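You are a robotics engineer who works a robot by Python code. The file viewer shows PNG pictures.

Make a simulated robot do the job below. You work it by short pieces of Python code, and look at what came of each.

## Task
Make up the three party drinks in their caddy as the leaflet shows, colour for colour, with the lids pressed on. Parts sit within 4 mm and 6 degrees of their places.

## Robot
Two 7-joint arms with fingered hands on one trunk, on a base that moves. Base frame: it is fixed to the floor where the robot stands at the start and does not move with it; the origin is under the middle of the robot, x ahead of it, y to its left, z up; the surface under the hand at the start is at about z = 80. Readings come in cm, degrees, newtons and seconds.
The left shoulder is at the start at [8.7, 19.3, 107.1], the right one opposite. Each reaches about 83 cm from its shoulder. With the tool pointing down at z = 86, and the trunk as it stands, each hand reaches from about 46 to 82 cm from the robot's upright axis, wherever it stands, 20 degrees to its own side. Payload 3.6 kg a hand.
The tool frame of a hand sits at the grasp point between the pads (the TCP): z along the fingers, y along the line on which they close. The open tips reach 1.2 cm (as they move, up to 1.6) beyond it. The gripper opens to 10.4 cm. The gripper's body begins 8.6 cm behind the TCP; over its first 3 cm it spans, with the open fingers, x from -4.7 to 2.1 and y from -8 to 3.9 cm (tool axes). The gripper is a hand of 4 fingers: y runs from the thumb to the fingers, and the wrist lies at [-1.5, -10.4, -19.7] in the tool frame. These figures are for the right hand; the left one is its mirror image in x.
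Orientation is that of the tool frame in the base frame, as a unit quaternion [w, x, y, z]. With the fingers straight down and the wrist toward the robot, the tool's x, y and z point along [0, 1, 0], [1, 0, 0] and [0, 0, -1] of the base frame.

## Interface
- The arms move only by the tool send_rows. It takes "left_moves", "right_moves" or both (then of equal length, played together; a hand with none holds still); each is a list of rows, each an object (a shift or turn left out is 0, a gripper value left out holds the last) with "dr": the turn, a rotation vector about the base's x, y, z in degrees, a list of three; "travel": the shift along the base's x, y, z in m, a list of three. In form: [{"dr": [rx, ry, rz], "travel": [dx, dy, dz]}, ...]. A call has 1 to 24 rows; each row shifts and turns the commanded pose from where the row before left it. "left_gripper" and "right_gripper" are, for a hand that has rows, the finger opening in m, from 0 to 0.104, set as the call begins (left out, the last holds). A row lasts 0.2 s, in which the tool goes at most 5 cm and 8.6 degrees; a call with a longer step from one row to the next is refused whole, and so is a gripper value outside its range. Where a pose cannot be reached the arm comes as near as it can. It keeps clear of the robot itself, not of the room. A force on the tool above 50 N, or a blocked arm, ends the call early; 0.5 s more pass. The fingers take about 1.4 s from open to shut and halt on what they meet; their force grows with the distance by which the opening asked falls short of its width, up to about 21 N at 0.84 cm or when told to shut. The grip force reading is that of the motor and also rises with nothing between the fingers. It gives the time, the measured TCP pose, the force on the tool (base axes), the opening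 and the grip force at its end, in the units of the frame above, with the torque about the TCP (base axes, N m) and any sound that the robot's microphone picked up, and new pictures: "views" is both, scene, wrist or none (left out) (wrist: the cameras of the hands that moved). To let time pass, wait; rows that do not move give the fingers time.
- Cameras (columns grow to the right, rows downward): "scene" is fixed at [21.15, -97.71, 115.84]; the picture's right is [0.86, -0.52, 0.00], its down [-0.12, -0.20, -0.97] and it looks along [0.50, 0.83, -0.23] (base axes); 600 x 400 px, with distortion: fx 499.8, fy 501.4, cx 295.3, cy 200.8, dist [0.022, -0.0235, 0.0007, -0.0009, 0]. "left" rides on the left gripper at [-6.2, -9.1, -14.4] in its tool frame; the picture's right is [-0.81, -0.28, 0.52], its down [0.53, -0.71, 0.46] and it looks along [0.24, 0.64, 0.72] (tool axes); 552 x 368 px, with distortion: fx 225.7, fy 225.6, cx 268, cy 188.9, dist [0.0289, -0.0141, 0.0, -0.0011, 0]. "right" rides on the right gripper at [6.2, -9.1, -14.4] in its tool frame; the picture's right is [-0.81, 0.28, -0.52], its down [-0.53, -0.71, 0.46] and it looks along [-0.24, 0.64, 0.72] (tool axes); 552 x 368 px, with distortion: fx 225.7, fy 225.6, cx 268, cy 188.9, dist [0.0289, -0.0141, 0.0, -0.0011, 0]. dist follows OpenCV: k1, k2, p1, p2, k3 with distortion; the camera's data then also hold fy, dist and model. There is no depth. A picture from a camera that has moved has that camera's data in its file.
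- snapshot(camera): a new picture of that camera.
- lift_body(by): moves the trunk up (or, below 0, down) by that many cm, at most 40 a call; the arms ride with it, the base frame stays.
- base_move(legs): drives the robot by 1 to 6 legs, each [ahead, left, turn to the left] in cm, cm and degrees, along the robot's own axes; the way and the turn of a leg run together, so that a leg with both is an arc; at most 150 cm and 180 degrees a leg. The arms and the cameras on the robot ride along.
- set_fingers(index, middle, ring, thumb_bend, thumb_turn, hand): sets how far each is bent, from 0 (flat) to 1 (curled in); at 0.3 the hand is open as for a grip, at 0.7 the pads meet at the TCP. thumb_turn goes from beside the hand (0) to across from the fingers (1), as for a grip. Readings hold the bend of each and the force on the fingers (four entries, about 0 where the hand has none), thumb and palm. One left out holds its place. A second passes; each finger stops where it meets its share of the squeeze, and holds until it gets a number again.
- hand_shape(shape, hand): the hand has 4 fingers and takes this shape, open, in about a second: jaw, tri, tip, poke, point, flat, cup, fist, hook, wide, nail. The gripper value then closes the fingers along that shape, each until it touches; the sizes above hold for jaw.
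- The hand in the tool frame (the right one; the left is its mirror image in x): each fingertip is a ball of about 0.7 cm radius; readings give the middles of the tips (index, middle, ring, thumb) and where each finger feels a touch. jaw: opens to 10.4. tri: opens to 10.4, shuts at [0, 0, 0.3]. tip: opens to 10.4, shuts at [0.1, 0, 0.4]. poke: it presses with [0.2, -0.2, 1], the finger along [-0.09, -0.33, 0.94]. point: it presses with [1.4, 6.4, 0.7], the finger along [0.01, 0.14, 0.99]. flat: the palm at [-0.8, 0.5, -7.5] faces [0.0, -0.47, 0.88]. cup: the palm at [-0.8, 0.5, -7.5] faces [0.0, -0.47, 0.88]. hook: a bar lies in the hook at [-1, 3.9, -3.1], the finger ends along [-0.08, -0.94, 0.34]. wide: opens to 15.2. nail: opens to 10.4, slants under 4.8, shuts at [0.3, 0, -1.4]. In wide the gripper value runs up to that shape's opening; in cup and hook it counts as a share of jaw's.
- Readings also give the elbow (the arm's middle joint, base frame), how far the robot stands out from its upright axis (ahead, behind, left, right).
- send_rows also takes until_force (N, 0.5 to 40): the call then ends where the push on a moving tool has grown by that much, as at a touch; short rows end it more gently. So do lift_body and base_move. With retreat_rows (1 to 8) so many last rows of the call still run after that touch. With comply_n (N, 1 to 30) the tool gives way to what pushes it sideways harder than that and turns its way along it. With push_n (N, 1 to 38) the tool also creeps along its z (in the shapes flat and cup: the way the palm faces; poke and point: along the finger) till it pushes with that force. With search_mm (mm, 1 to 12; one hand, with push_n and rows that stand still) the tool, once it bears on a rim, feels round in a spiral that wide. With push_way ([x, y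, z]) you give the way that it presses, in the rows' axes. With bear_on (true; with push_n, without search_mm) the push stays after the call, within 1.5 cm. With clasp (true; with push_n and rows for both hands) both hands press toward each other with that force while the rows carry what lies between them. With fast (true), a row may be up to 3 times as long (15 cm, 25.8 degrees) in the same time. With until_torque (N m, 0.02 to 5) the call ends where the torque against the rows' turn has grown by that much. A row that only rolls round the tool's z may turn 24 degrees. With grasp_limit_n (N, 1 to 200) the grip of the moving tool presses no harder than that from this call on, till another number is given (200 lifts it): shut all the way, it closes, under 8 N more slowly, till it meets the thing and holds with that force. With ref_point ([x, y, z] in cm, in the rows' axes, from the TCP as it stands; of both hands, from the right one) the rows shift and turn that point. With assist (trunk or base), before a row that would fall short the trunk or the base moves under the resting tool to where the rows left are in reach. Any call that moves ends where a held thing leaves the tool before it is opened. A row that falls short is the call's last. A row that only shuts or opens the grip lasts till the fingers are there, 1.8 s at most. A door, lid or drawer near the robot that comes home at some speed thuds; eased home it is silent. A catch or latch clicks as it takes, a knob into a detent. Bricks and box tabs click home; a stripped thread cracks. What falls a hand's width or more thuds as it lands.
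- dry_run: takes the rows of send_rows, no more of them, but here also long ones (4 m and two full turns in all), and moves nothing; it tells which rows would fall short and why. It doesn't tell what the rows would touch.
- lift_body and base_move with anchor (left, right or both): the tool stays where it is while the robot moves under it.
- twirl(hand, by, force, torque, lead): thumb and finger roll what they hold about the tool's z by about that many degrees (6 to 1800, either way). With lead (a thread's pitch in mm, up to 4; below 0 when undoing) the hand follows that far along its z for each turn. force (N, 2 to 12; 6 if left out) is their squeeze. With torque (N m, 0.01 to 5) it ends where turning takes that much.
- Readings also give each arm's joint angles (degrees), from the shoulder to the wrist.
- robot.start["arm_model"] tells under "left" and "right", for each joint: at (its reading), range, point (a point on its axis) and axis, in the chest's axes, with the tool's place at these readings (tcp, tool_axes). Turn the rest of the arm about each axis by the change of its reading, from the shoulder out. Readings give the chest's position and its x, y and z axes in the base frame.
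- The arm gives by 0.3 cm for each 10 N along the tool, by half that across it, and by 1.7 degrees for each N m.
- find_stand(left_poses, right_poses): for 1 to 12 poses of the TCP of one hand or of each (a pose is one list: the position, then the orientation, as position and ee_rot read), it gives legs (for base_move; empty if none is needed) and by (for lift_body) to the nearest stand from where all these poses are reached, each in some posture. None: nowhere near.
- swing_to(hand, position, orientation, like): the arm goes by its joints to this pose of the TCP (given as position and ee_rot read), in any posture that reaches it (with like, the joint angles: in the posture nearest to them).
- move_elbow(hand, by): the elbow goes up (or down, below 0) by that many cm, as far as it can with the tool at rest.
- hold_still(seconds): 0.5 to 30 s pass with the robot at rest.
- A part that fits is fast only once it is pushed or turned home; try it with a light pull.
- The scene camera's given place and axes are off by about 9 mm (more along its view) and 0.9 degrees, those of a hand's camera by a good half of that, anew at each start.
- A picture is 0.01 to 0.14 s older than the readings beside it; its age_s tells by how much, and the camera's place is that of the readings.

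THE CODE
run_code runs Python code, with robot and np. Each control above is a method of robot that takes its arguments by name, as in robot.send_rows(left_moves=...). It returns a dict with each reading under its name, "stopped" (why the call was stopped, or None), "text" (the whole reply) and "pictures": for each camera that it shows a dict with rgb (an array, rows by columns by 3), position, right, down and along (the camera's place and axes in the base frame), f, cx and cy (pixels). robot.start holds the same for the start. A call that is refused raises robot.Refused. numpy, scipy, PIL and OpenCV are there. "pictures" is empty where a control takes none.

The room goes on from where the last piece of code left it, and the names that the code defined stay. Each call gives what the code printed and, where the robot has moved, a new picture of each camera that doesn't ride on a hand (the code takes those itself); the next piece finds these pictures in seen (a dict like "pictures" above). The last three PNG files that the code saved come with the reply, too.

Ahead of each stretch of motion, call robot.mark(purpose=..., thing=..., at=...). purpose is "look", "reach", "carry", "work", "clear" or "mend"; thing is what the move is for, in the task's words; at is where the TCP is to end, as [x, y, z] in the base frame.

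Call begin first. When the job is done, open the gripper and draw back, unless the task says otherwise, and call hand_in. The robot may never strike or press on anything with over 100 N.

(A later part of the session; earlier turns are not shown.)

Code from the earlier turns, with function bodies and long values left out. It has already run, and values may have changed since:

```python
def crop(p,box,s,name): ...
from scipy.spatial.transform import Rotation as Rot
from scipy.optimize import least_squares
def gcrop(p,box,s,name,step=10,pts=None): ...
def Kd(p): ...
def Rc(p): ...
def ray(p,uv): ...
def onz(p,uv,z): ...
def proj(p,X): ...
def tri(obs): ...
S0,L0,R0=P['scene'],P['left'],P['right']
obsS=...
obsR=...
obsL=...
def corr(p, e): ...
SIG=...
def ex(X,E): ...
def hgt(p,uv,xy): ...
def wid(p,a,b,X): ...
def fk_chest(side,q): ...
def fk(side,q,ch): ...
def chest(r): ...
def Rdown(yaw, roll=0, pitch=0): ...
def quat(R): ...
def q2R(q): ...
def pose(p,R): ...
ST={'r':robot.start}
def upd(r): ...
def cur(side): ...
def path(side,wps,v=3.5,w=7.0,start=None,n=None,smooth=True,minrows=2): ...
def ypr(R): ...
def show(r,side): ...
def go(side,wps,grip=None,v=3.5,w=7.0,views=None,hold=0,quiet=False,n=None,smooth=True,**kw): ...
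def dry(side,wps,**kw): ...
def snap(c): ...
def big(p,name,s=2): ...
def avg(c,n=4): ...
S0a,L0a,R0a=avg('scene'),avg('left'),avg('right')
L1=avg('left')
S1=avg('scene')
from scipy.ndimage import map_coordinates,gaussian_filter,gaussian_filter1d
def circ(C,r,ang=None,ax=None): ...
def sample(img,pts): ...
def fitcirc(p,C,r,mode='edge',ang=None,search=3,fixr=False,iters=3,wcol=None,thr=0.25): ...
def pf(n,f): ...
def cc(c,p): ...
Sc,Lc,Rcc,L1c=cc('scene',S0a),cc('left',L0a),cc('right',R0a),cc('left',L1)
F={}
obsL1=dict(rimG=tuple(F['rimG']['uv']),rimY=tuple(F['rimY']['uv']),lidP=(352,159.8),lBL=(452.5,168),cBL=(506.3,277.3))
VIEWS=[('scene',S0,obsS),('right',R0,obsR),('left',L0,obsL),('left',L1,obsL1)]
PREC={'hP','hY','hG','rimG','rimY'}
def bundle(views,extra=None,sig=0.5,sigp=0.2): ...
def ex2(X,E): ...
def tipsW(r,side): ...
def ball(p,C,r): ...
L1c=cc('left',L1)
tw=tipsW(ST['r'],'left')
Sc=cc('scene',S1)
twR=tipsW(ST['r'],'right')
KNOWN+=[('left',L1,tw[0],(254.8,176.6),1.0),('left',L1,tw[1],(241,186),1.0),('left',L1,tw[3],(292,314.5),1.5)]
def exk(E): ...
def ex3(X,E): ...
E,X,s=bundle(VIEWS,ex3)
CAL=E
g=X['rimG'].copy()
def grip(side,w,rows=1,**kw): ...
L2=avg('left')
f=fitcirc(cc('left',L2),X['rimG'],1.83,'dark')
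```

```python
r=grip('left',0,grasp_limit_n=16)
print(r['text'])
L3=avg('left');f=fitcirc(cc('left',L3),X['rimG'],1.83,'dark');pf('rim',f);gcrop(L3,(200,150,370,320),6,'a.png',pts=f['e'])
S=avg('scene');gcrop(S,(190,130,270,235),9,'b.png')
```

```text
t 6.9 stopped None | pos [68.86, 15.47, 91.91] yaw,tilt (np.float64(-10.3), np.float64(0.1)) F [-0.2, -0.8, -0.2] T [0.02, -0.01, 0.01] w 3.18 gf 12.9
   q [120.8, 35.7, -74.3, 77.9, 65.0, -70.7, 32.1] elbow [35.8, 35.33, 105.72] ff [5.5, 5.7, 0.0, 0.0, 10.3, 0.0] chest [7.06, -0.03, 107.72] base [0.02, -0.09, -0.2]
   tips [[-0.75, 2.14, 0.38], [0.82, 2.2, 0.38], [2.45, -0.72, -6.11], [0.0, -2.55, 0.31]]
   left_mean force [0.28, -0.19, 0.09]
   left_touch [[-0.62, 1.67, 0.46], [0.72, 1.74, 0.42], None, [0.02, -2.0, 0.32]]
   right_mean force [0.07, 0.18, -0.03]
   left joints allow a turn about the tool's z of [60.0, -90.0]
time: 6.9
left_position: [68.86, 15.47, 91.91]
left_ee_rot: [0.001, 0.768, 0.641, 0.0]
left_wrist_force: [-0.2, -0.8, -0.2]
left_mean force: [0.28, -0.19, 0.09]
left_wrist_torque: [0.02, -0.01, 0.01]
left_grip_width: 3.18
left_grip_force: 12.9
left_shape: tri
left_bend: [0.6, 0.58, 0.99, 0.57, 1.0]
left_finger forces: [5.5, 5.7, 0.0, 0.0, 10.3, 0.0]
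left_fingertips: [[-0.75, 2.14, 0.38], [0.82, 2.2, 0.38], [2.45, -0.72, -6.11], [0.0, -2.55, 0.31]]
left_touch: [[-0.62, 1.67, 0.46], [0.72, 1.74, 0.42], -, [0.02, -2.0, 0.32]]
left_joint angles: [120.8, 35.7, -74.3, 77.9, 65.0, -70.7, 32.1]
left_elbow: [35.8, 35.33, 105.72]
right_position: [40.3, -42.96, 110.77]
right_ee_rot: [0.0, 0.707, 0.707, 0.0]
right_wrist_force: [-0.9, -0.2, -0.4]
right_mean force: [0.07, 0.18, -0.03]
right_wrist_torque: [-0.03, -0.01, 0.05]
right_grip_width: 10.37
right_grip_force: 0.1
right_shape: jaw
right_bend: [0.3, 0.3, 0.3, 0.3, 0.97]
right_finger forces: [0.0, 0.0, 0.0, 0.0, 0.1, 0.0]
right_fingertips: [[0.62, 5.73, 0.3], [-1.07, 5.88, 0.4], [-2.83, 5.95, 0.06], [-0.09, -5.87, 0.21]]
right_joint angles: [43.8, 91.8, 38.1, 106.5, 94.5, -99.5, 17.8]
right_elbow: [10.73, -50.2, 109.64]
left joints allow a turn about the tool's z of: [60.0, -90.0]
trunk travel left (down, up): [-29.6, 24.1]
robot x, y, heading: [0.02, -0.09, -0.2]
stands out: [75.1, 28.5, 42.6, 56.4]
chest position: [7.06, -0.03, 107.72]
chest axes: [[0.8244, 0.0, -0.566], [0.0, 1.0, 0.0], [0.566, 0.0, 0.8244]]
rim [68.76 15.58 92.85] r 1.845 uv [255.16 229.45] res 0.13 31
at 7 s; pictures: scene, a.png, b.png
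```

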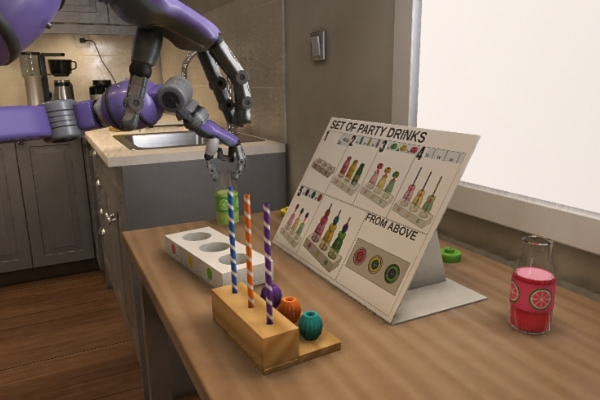

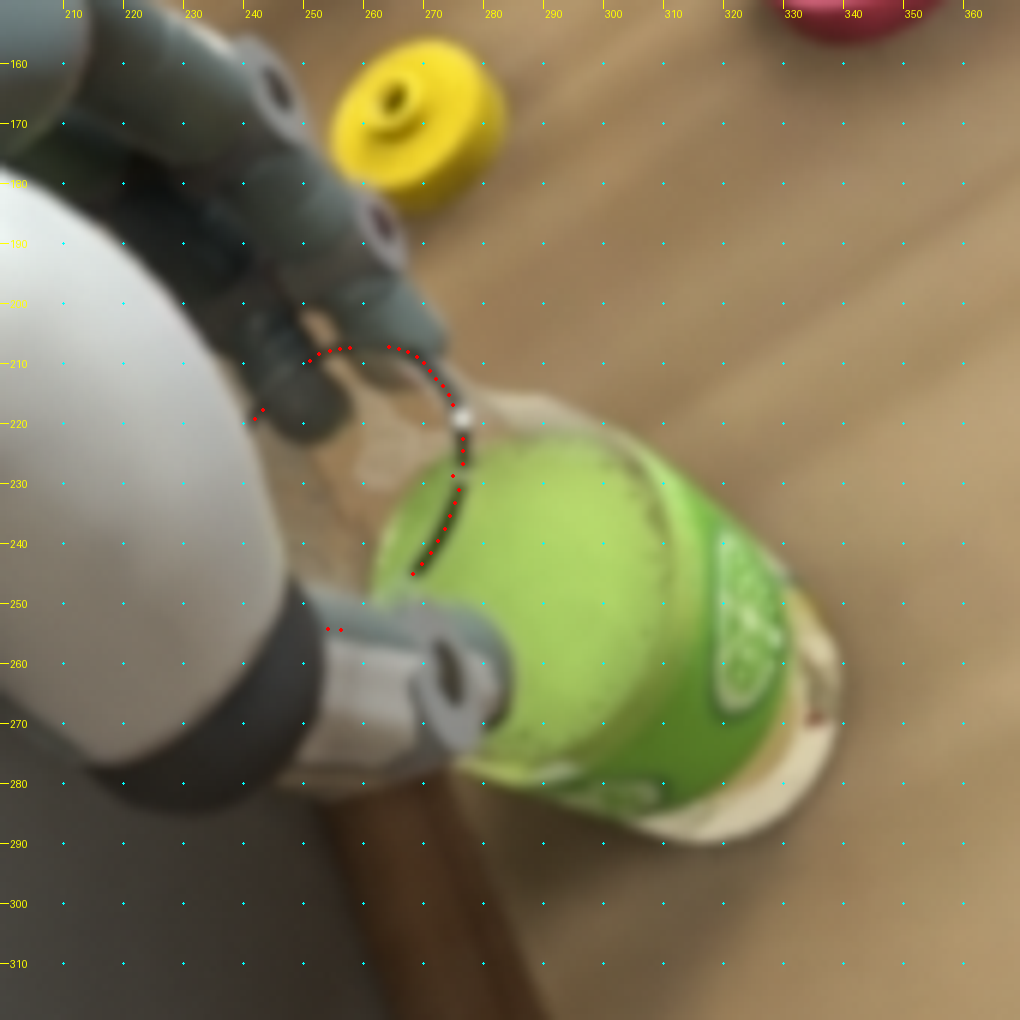

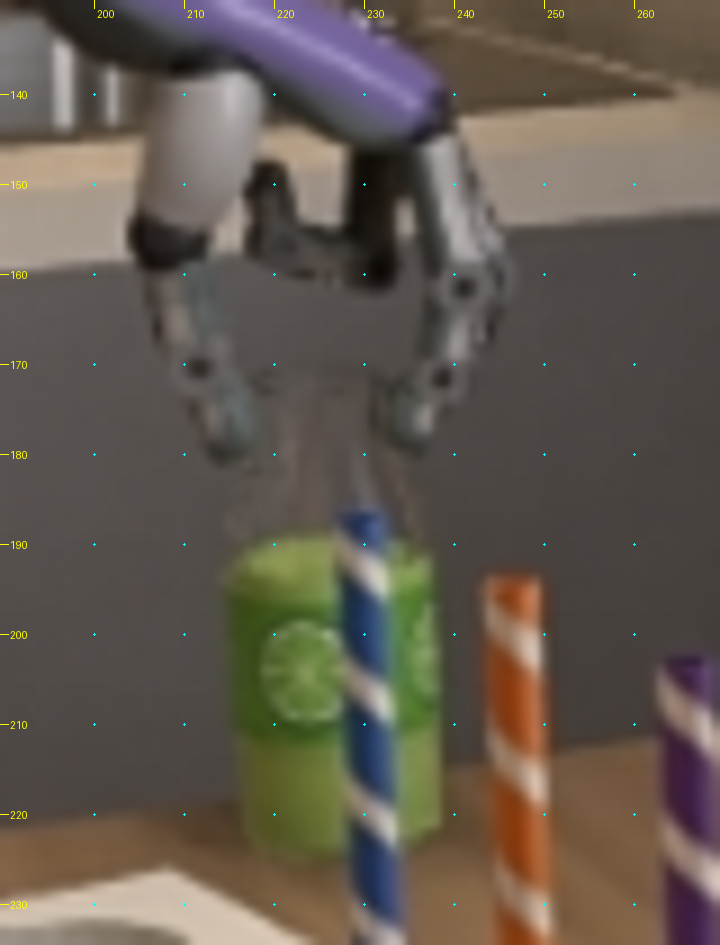

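```python
Rg=Rdown(-30);off=np.array([0.12,-0.09,0])
tgt=X['hG']-Rg@off;tgt[2]=96.9
robot.mark(purpose='carry',thing='green bottle',at=[tgt[0],tgt[1],92.5])
p,R=cur('left')
r=go('left',[(p+[0,0,3],None),(p+[-2,-4,6.8],Rdown(-13)),(tgt+[1.2,4,1.8],Rdown(-28)),(tgt,Rg)],v=2.6,hold=2)
L4=avg('left');S4=avg('scene');big(L4,'a.png',2.5);gcrop(S4,(180,150,290,290),8,'b.png')
```

```text
t 11.2 stopped None | pos [55.91, -19.1, 96.86] yaw,tilt (np.float64(-29.6), np.float64(0.1)) F [0.3, -0.5, -1.8] T [0.02, 0.01, 0.01] w 3.07 gf 15.6
   q [132.3, -3.3, -81.0, 75.0, 67.1, -76.1, 50.7] elbow [39.61, 14.42, 111.42] ff [7.2, 6.3, 0.0, 0.0, 13.7, 0.1] chest [7.09, -0.04, 107.7] base [0.02, -0.09, -0.2]
   tips [[-0.91, 2.09, 0.4], [0.82, 2.2, 0.38], [2.44, -0.35, -6.6], [0.0, -2.55, 0.31]]
   left_mean force [0.31, -0.13, -3.21]
   left_touch [[-0.64, 1.6, 0.47], [0.72, 1.76, 0.42], None, [0.02, -1.98, 0.29]]
   right_mean force [0.31, 0.27, -0.24]
   left joints allow a turn about the tool's z of [70.0, -50.0]
at 11 s; pictures: scene, a.png, b.png
```

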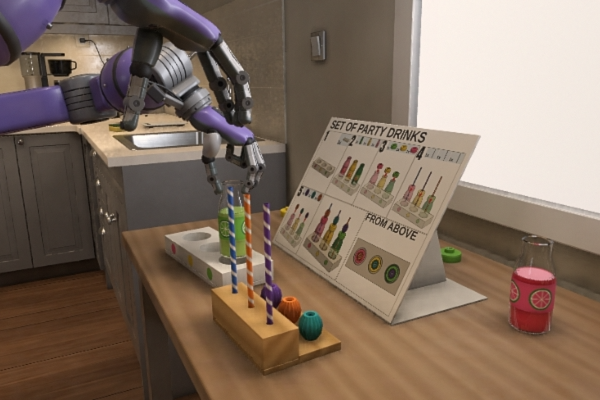

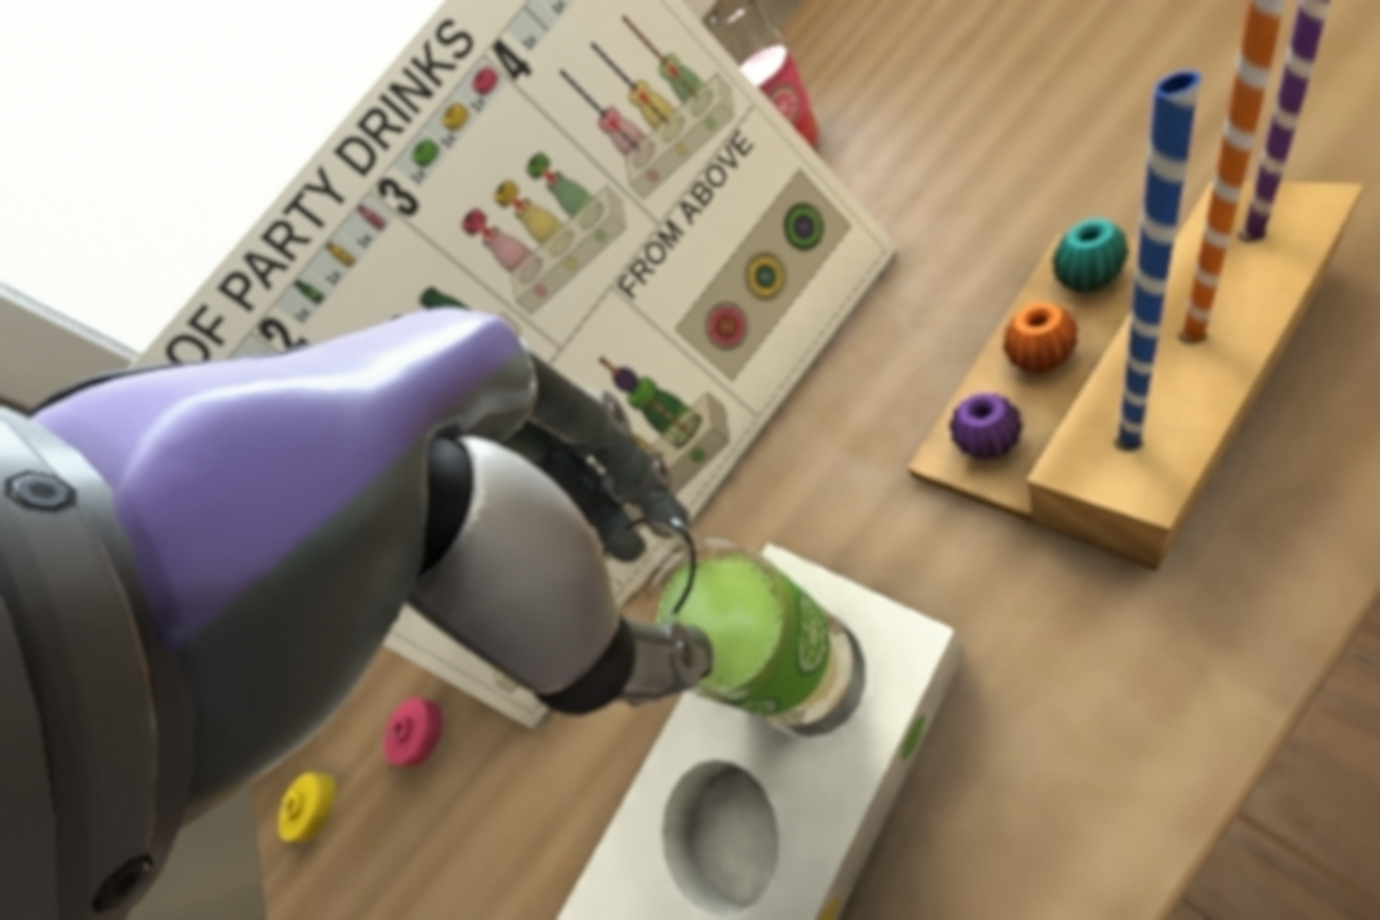

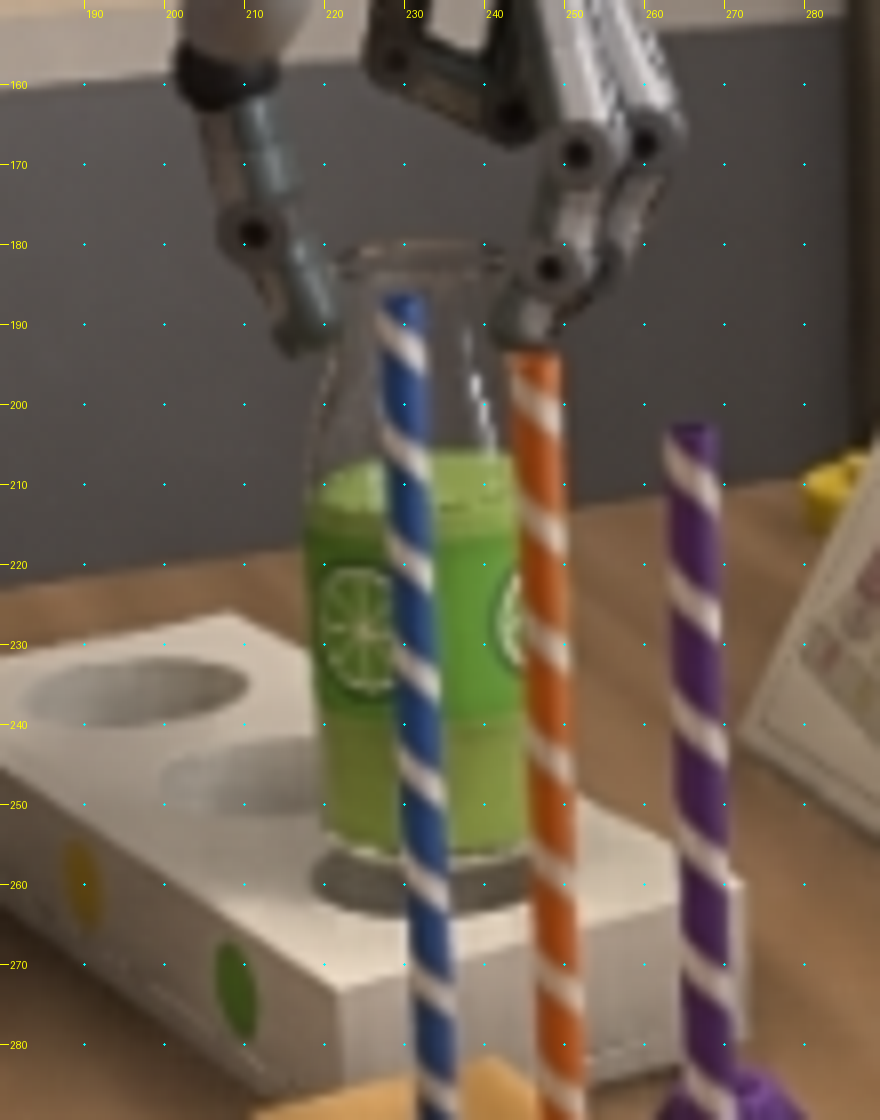

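```python
L4c=cc('left',L4)
f=fitcirc(L4c,X['hY'],2.9,wcol=[1,1,1]);pf('hY',f)
def px(X_,Y_,s=2.5,x0=0,y0=0): return (x0+X_/s-0.5,y0+Y_/s-0.5)
obsL4=dict(hY=tuple(f['uv']),bP=px(982,408),bO=px(1039,318),bT=px(1089,234),stB=px(1179,80),kFL=px(1171,530),kBL=px(1028,481),kFR=px(1362,185),cFR=px(954,629),cBR=px(769,544),lBR=px(898,255),lBL=px(531,728),dG=px(913,738),lidP=px(403,727))
for n in obsL4: print(n,proj(L4c,X[n])[0]-obsL4[n])
VIEWS.append(('left',L4,obsL4))
obsL2=dict(rimG=(256.04,227.77),lidP=px(852,333),lBL=px(1139,338),cBL=px(1289,664))
f=fitcirc(cc('left',L2),X['rimY'],1.83,'dark');obsL2['rimY']=tuple(f['uv']);pf('rimY',f)
VIEWS.append(('left',L2,obsL2))
E,X,s=bundle(VIEWS,ex3);print(E,np.sqrt(np.mean(s.fun**2)));CAL=E
for n in ['hP','hY','hG','rimG','rimY','lidP','lBL','stO','bO']: print(n,X[n])
L4c=cc('left',L4);Sc=cc('scene',S4)
p,R=cur('left');b=p+R@np.array([0.12,-0.09,11.8]);print('foot',b)
gcrop(L4,(250,200,370,310),9,'a.png',pts=np.r_[proj(L4c,circ(X['hG'],2.93)),proj(L4c,circ(b,2.7,np.arange(0,360,10)))])
gcrop(S4,(205,200,270,275),14,'b.png',pts=np.r_[proj(Sc,circ(X['hG'],2.93)),proj(Sc,circ(b,2.7,np.arange(0,360,10)))])
```

```text
hY [ 54.91 -10.9   84.  ] r 2.899 uv [286.43 332.73] res 0.1 66
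hY [-1.33 -0.44]
bP [-1.48  0.65]
bO [-1.37  0.54]
bT [-0.28  0.16]
stB [-0.95 -2.06]
kFL [-1.82 -0.84]
kBL [-0.18 -0.35]
kFR [-0.29  0.29]
cFR [-1.39  0.38]
cBR [-1.28 -0.42]
lBR [-0.06 -2.76]
lBL [ 0.23 -0.35]
dG [-1.42 -0.36]
lidP [-2.87  0.08]
rimY [93.77  7.23 92.85] r 1.788 uv [232.09  68.05] res 0.09 40
{'scene': array([ 0.61,  0.44,  1.55, -0.47, -0.43,  0.75]), 'left': array([0.13, 0.02, 0.1 , 0.02, 0.39, 0.23]), 'right': array([-0.23, -0.12, -0.12,  0.06,  0.03, -0.44])} 1.4503008026443414
hP [54.43 -2.63 83.93]
hY [ 55.03 -10.82  83.94]
hG [ 55.66 -19.01  83.95]
rimG [68.91 15.55 92.8 ]
rimY [93.91  7.23 92.8 ]
lidP [80.04  2.23 81.97]
lBL [70.45 -5.12 80.41]
stO [ 48.81 -39.78 100.6 ]
bO [ 54.77 -39.81  84.63]
foot [ 55.91 -18.94  85.06]
at 11 s; pictures: a.png, b.png
```

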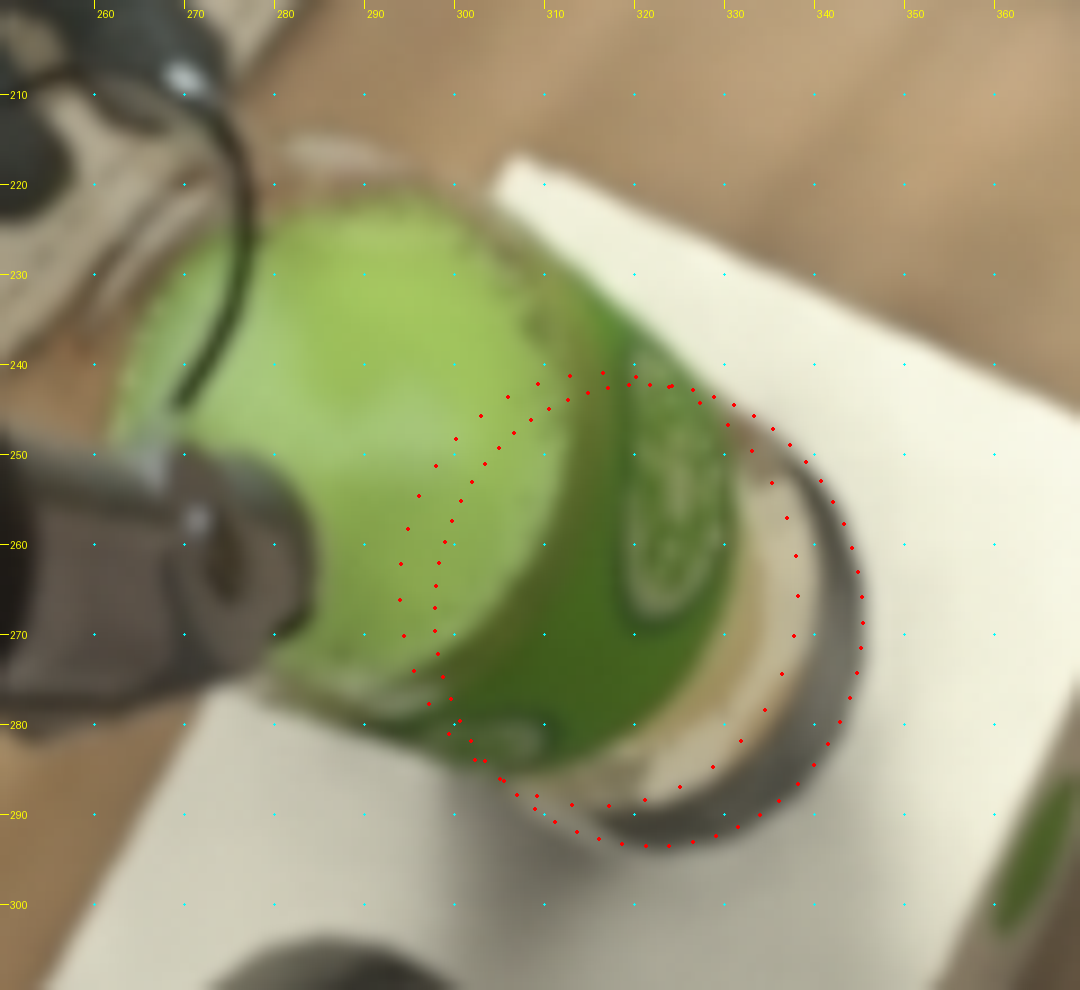

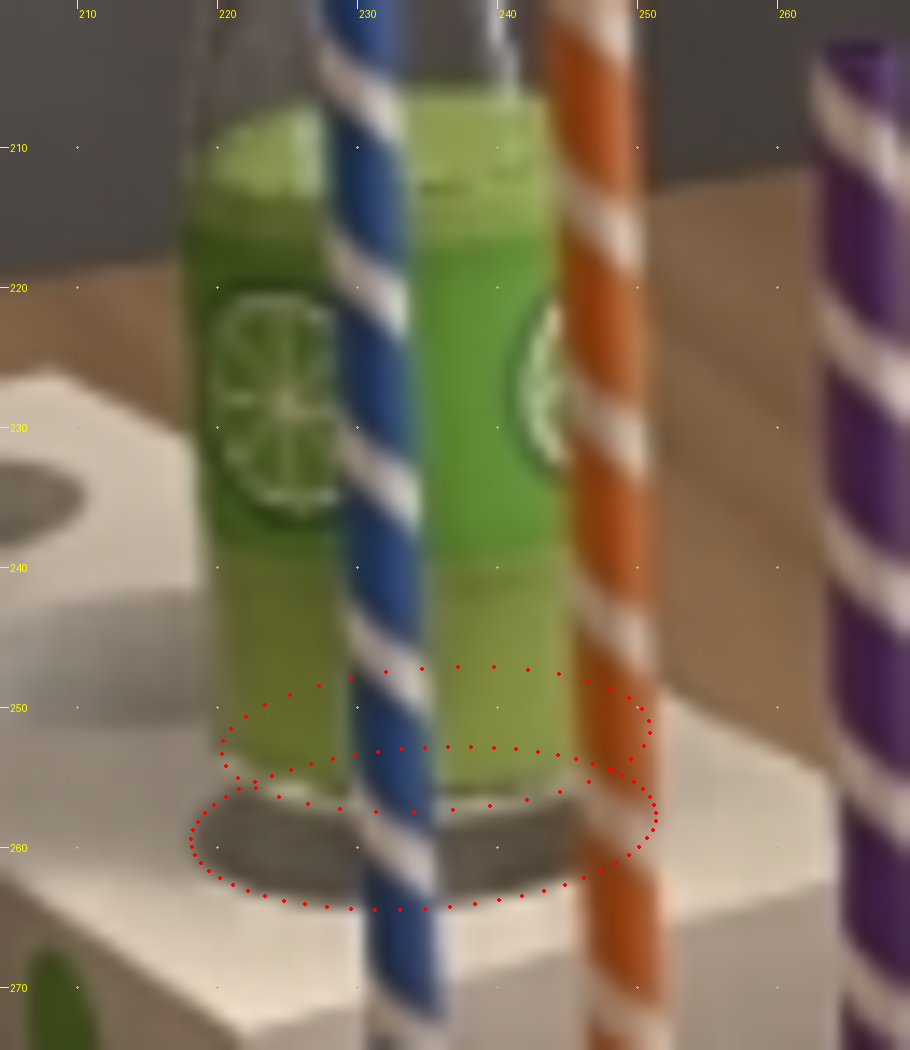

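```python
def resid(views):
    for i,(c,p_,ob) in enumerate(views):
        for n in ob:
            if n in X:
                d=proj(cc(c,p_),X[n])[0]-ob[n]
                if np.linalg.norm(d)>2: print('  view',i,c,n,d)
resid(VIEWS)
p,R=cur('left')
r=go('left',[(p+[-0.14,0,-0.7],None),(p+[-0.14,0,-4.7],None)],v=0.6,until_force=4)
```

```text
view 3 left cBL [-5.29  0.97]
  view 4 left lBR [ 0.06 -2.71]
  view 5 left cBL [ 2.76 -9.19]
t 13.8 stopped stopped in row 9 (left hand): the force on the tool changed by as much as was asked; the commanded pose now lies on the row's line, as far along as the tool got | pos [55.68, -19.24, 93.08] yaw,tilt (np.float64(-29.6), np.float64(0.2)) F [0.8, -0.3, -1.6] T [-0.02, 0.01, -0.02] w 3.0 gf 15.4
   q [131.1, -2.5, -86.6, 77.4, 66.2, -71.5, 54.4] elbow [39.56, 14.64, 110.15] ff [8.0, 7.8, 0.0, 0.0, 14.5, 0.0] chest [7.1, 0.04, 107.57] base [0.02, -0.09, -0.2]
   tips [[-0.9, 2.04, 0.43], [0.82, 2.21, 0.35], [2.44, -0.35, -6.6], [0.12, -2.46, 0.27]]
   left_touch [[-0.59, 1.6, 0.46], [0.63, 1.82, 0.43], None, [0.09, -1.96, 0.24]]
   left joints allow a turn about the tool's z of [80.0, -50.0]
   stopped in row 9 (left hand) the force on the tool changed by as much as was asked; the commanded pose now lies on the row's line, as far along as the tool got
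at 14 s; pictures: scene
```

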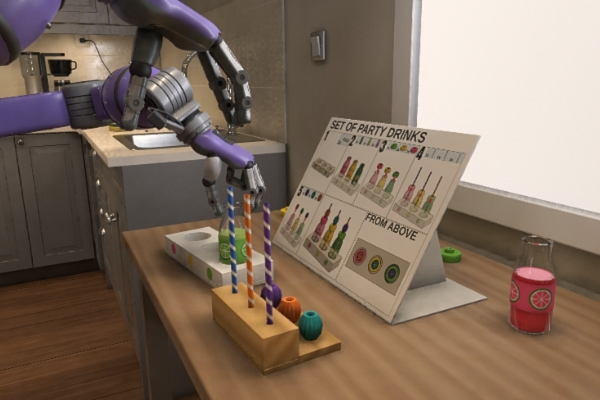

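```python
obsL1.pop('cBL');obsL2.pop('cBL');obsL4.pop('lBR')
E,X,s=bundle(VIEWS,ex3);CAL=E;print(np.sqrt(np.mean(s.fun**2)))
Rcc=cc('right',R0a);Lc=cc('left',L0a)
gcrop(R0a,(25,95,140,165),10,'a.png',pts=np.concatenate([proj(Rcc,circ([X[n][0],X[n][1],z],2.9)) for n,z in [('hY',81.25),('hG',80.5)]]))
L5=avg('left');big(L5,'b.png',2.5)
S5=avg('scene');gcrop(S5,(155,170,290,290),8,'c.png',pts=proj(cc('scene',S5),[X[n] for n in ['cFL','cBL','cFR','cBR']]))
r=upd(robot.hold_still(seconds=0.5));print(r['left_mean force'])
```

```text
0.5075706685816885
[-0.3, -0.22, -1.3]
at 14 s; pictures: scene, a.png, b.png, c.png
```

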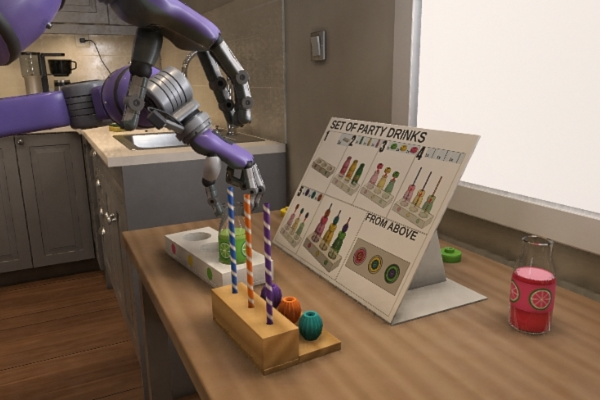

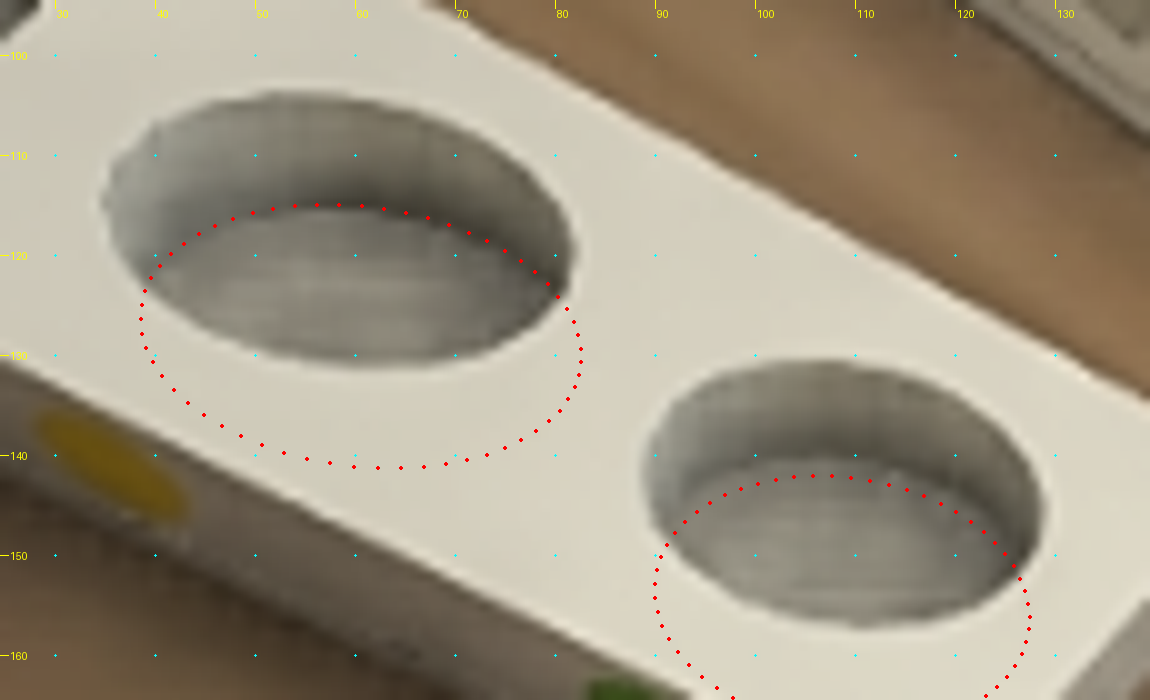

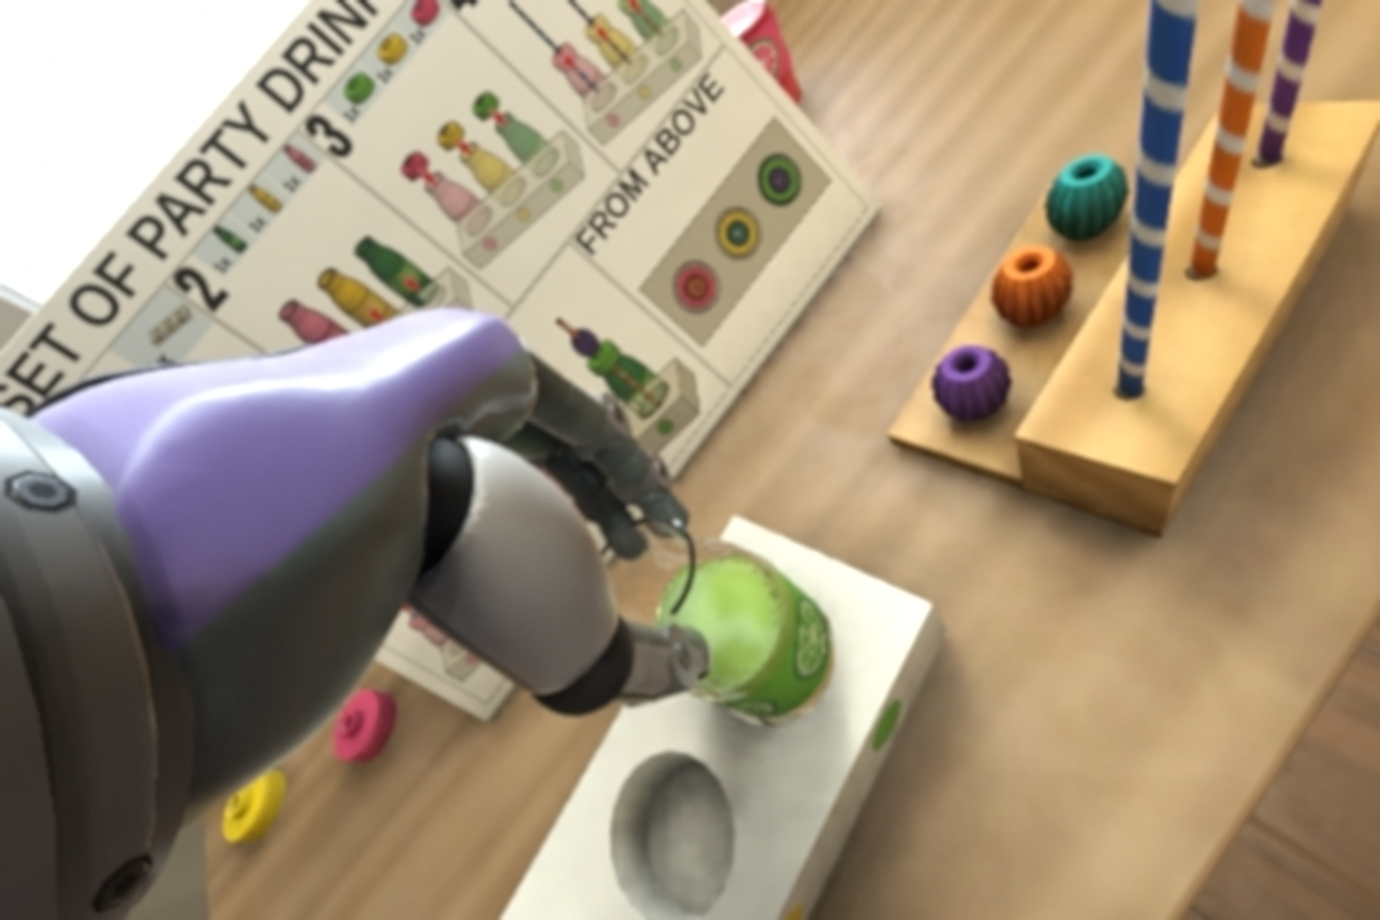

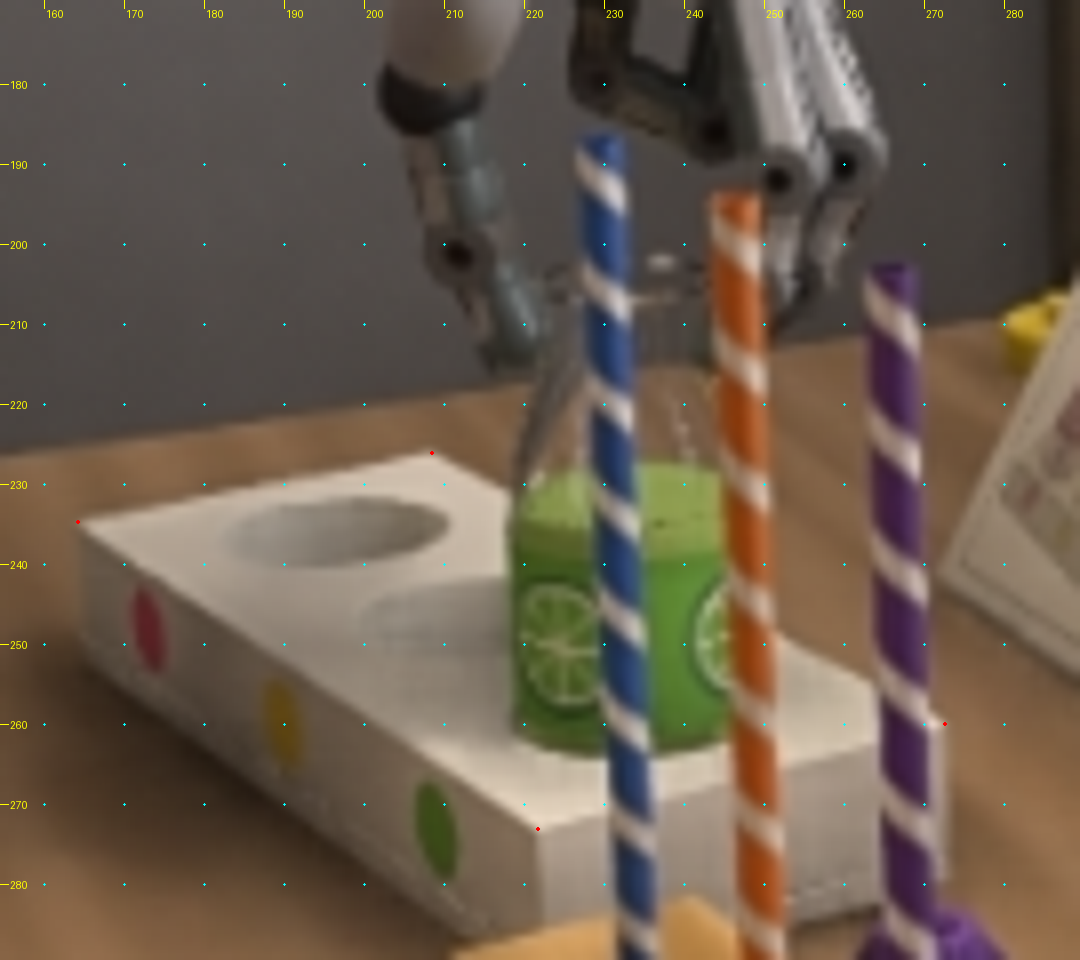

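```python
for B in [(20,-17),(19,-15)]:
    b=np.array([B[0],B[1],0.]);print(B)
    for yaw in (-30,-60):
        r=dry('left',[([55.7,-19.2,100],None),(np.array([93.9,7.2,99])-b,Rdown(0)),(np.array([93.9,7.2,91.9])-b,None),(np.array([93.9,7.2,99])-b,None),(np.array([55,-10.8,99])-b,Rdown(yaw)),(np.array([55,-10.8,93])-b,None)])
    r=dry('right',[(np.array([84.4,-57.9,99])-b,Rdown(10)),(np.array([84.4,-57.9,91.9])-b,None),(np.array([80,-60,99])-b,None),(np.array([60,-55,115])-b,Rdown(20)),(np.array([54.4,-2.6,110])-b,Rdown(55)),(np.array([54.4,-2.6,93])-b,None)])
gcrop(S0a,(100,220,260,400),5,'a.png')
gcrop(L0a,(220,270,420,368),6,'b.png')
gcrop(R0a,(0,180,330,368),4,'c.png')
```

```text
(20, -17)
24 left hand would fall short: row 22, 23, 24 (row 22: joint 4 at its end (1 is at the shoulder); short by 2.6 cm and 4.0 degrees; the last pose is in reach with the trunk moved by 20.0 cm; with assist the robot looks for a place from which the rows are in reach)
left fingertips at the last pose, as now bent (base frame): [[36.2, 4.2, 92.5], [37.2, 5.6, 92.5], [35.8, 8.4, 99.5], [32.8, 7.3, 92.6]]
24 left hand would fall short: row 24 (row 24: joint 4 at its end (1 is at the shoulder); short by 2.0 cm and 0.0 degrees; the last pose is in reach with the trunk moved by -5.0 cm; with assist the robot looks for a place from which the rows are in reach)
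left fingertips at the last pose, as now bent (base frame): [[35.1, 3.8, 92.5], [36.7, 4.5, 92.5], [36.9, 7.6, 99.5], [33.7, 8.2, 92.6]]
24 right hand would fall short: row 17, 18, 19, 20, 21, 22, 23, 24 (row 17: the arm would meet the other arm; short by 8.0 cm and 4.0 degrees; another posture of the arm reaches the last pose; with assist the robot looks for a place from which the rows are in reach)
right fingertips at the last pose, as now bent (base frame): [[37.2, 19.5, 92.7], [38.6, 18.6, 92.6], [40.0, 17.6, 93.0], [30.9, 9.6, 92.8]]
(19, -15)
24 left hand would fall short: row 23, 24 (row 23: joint 4 at its end (1 is at the shoulder); short by 3.2 cm and 1.0 degrees; the last pose is in reach with the trunk moved by 15.0 cm; with assist the robot looks for a place from which the rows are in reach)
left fingertips at the last pose, as now bent (base frame): [[37.2, 2.2, 92.5], [38.2, 3.6, 92.5], [36.8, 6.4, 99.5], [33.7, 5.3, 92.6]]
24 every row is in reach
left fingertips at the last pose, as now bent (base frame): [[36.1, 1.8, 92.5], [37.7, 2.5, 92.5], [37.9, 5.6, 99.5], [34.7, 6.2, 92.6]]
24 right hand would fall short: row 16, 17, 18, 19, 20, 21, 22, 23, 24 (row 16: the arm would meet the other arm; short by 2.0 cm and 1.0 degrees; another posture of the arm reaches the last pose; with assist the robot looks for a place from which the rows are in reach)
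right fingertips at the last pose, as now bent (base frame): [[38.2, 17.5, 92.7], [39.7, 16.6, 92.6], [41.0, 15.6, 93.0], [32.0, 7.6, 92.8]]
at 14 s; pictures: scene, a.png, b.png, c.png
```

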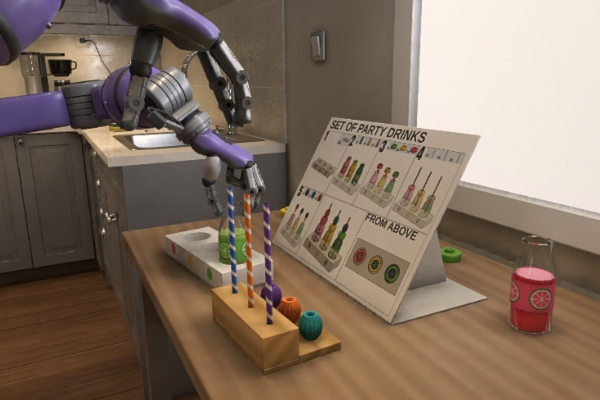

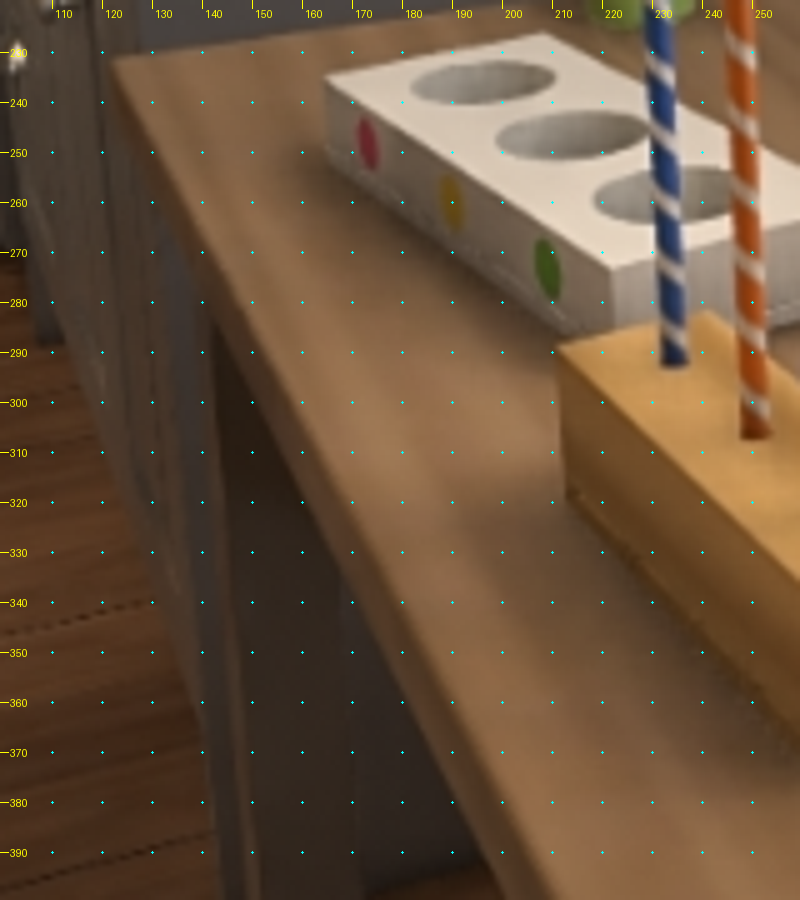

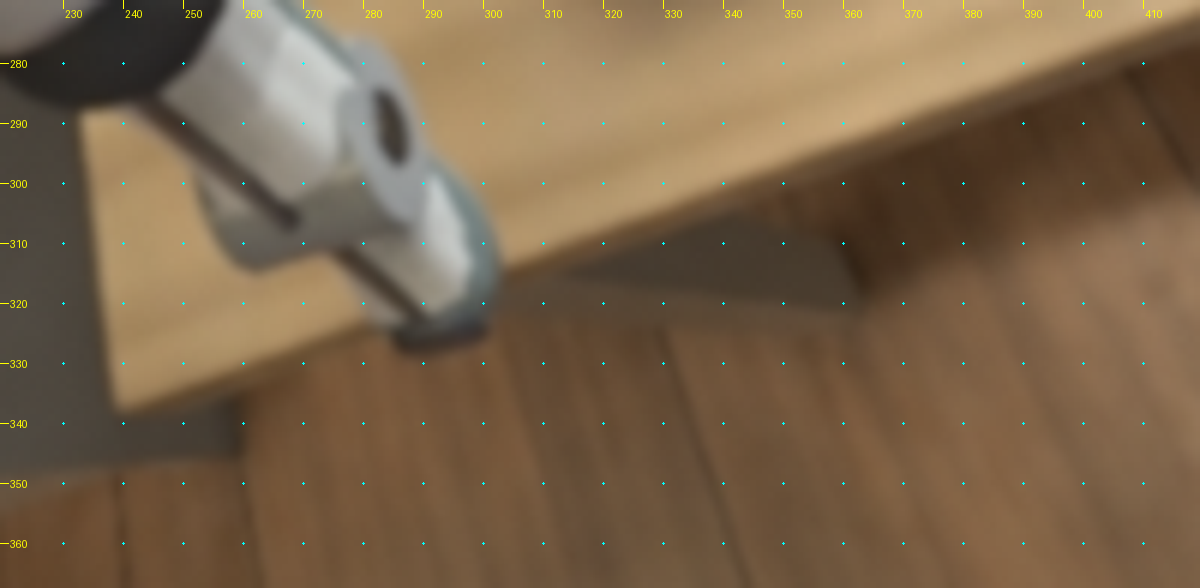

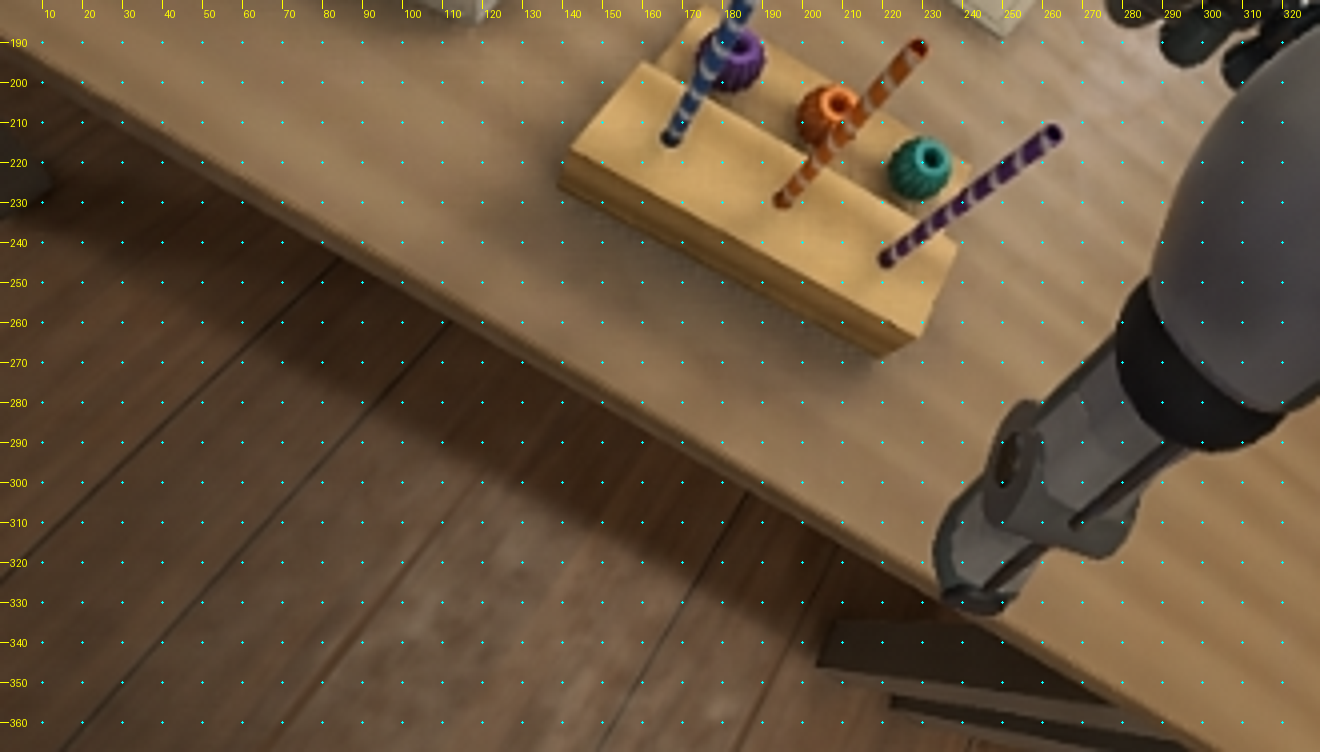

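```python
for nm,p_ in [('R0',cc('right',R0)),('L0',cc('left',L0)),('L5',cc('left',L5))]:
    for z in (0,25):
        print(nm,z,[tuple(np.round(onz(p_,uv,z)[:2])) for uv in ([(0,367),(70,367),(140,367),(200,367)] if nm=='R0' else [(551,367),(480,367),(410,367),(350,367)])])
Rcc=cc('right',R0);Lc=cc('left',L0)
print(onz(Rcc,(203,346),0),onz(Rcc,(208,335),0),onz(Rcc,(222,356),0),onz(Lc,(363,322),0),onz(Lc,(358,310),0))
print(ST['r']['stands out'])
b=np.array([17,0,0.])
for Bx,By,h in [(17,0,0),(12,4,-20),(14,-4,-20),(10,-2,-40)]:
    Rb=Rot.from_euler('z',h,degrees=True).as_matrix()
    def rel(p_,R_): return Rb.T@(np.array(p_)-[Bx,By,0]),Rb.T@R_
    print(Bx,By,h)
    r=dry('left',[([55.7,-19.2,100],None),rel([93.9,7.2,99],Rdown(0)),rel([93.9,7.2,91.9],Rdown(0)),rel([93.9,7.2,99],Rdown(0)),rel([55,-10.8,99],Rdown(-50)),rel([55,-10.8,93],Rdown(-50))])
```

```text
R0 0 [(np.float64(13.0), np.float64(-15.0)), (np.float64(19.0), np.float64(-34.0)), (np.float64(25.0), np.float64(-56.0)), (np.float64(32.0), np.float64(-79.0))]
R0 25 [(np.float64(17.0), np.float64(-19.0)), (np.float64(21.0), np.float64(-34.0)), (np.float64(27.0), np.float64(-52.0)), (np.float64(32.0), np.float64(-71.0))]
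L0 0 [(np.float64(17.0), np.float64(-30.0)), (np.float64(23.0), np.float64(-12.0)), (np.float64(29.0), np.float64(8.0)), (np.float64(35.0), np.float64(29.0))]
L0 25 [(np.float64(21.0), np.float64(-24.0)), (np.float64(26.0), np.float64(-11.0)), (np.float64(30.0), np.float64(5.0)), (np.float64(35.0), np.float64(22.0))]
L5 0 [(np.float64(19.0), np.float64(-31.0)), (np.float64(31.0), np.float64(-20.0)), (np.float64(45.0), np.float64(-7.0)), (np.float64(59.0), np.float64(7.0))]
L5 25 [(np.float64(25.0), np.float64(-28.0)), (np.float64(34.0), np.float64(-20.0)), (np.float64(45.0), np.float64(-10.0)), (np.float64(56.0), np.float64(1.0))]
[ 39.25 -76.95   0.  ] [ 43.8  -77.21   0.  ] [ 38.58 -87.55   0.  ] [46.95 15.94  0.  ] [51.64 15.5   0.  ]
[61.7, 28.5, 26.0, 56.4]
17 0 0
24 every row is in reach
left fingertips at the last pose, as now bent (base frame): [[38.5, -13.1, 92.5], [39.9, -12.2, 92.5], [39.6, -9.1, 99.5], [36.3, -9.1, 92.6]]
12 4 -20
24 every row is in reach
left fingertips at the last pose, as now bent (base frame): [[46.7, -1.2, 92.5], [47.7, 0.2, 92.5], [46.3, 3.0, 99.5], [43.2, 1.9, 92.6]]
14 -4 -20
24 every row is in reach
left fingertips at the last pose, as now bent (base frame): [[42.0, 5.7, 92.5], [43.1, 7.1, 92.5], [41.7, 9.8, 99.5], [38.6, 8.7, 92.6]]
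10 -2 -40
24 left hand would fall short: row 24 (row 24: joint 4 at its end (1 is at the shoulder); short by 3.4 cm and 0.0 degrees; the last pose is in reach with the trunk moved by -10.0 cm; with assist the robot looks for a place from which the rows are in reach)
left fingertips at the last pose, as now bent (base frame): [[41.8, 20.8, 92.5], [42.3, 22.4, 92.5], [40.1, 24.5, 99.5], [37.6, 22.5, 92.6]]
at 14 s; pictures: scene
```

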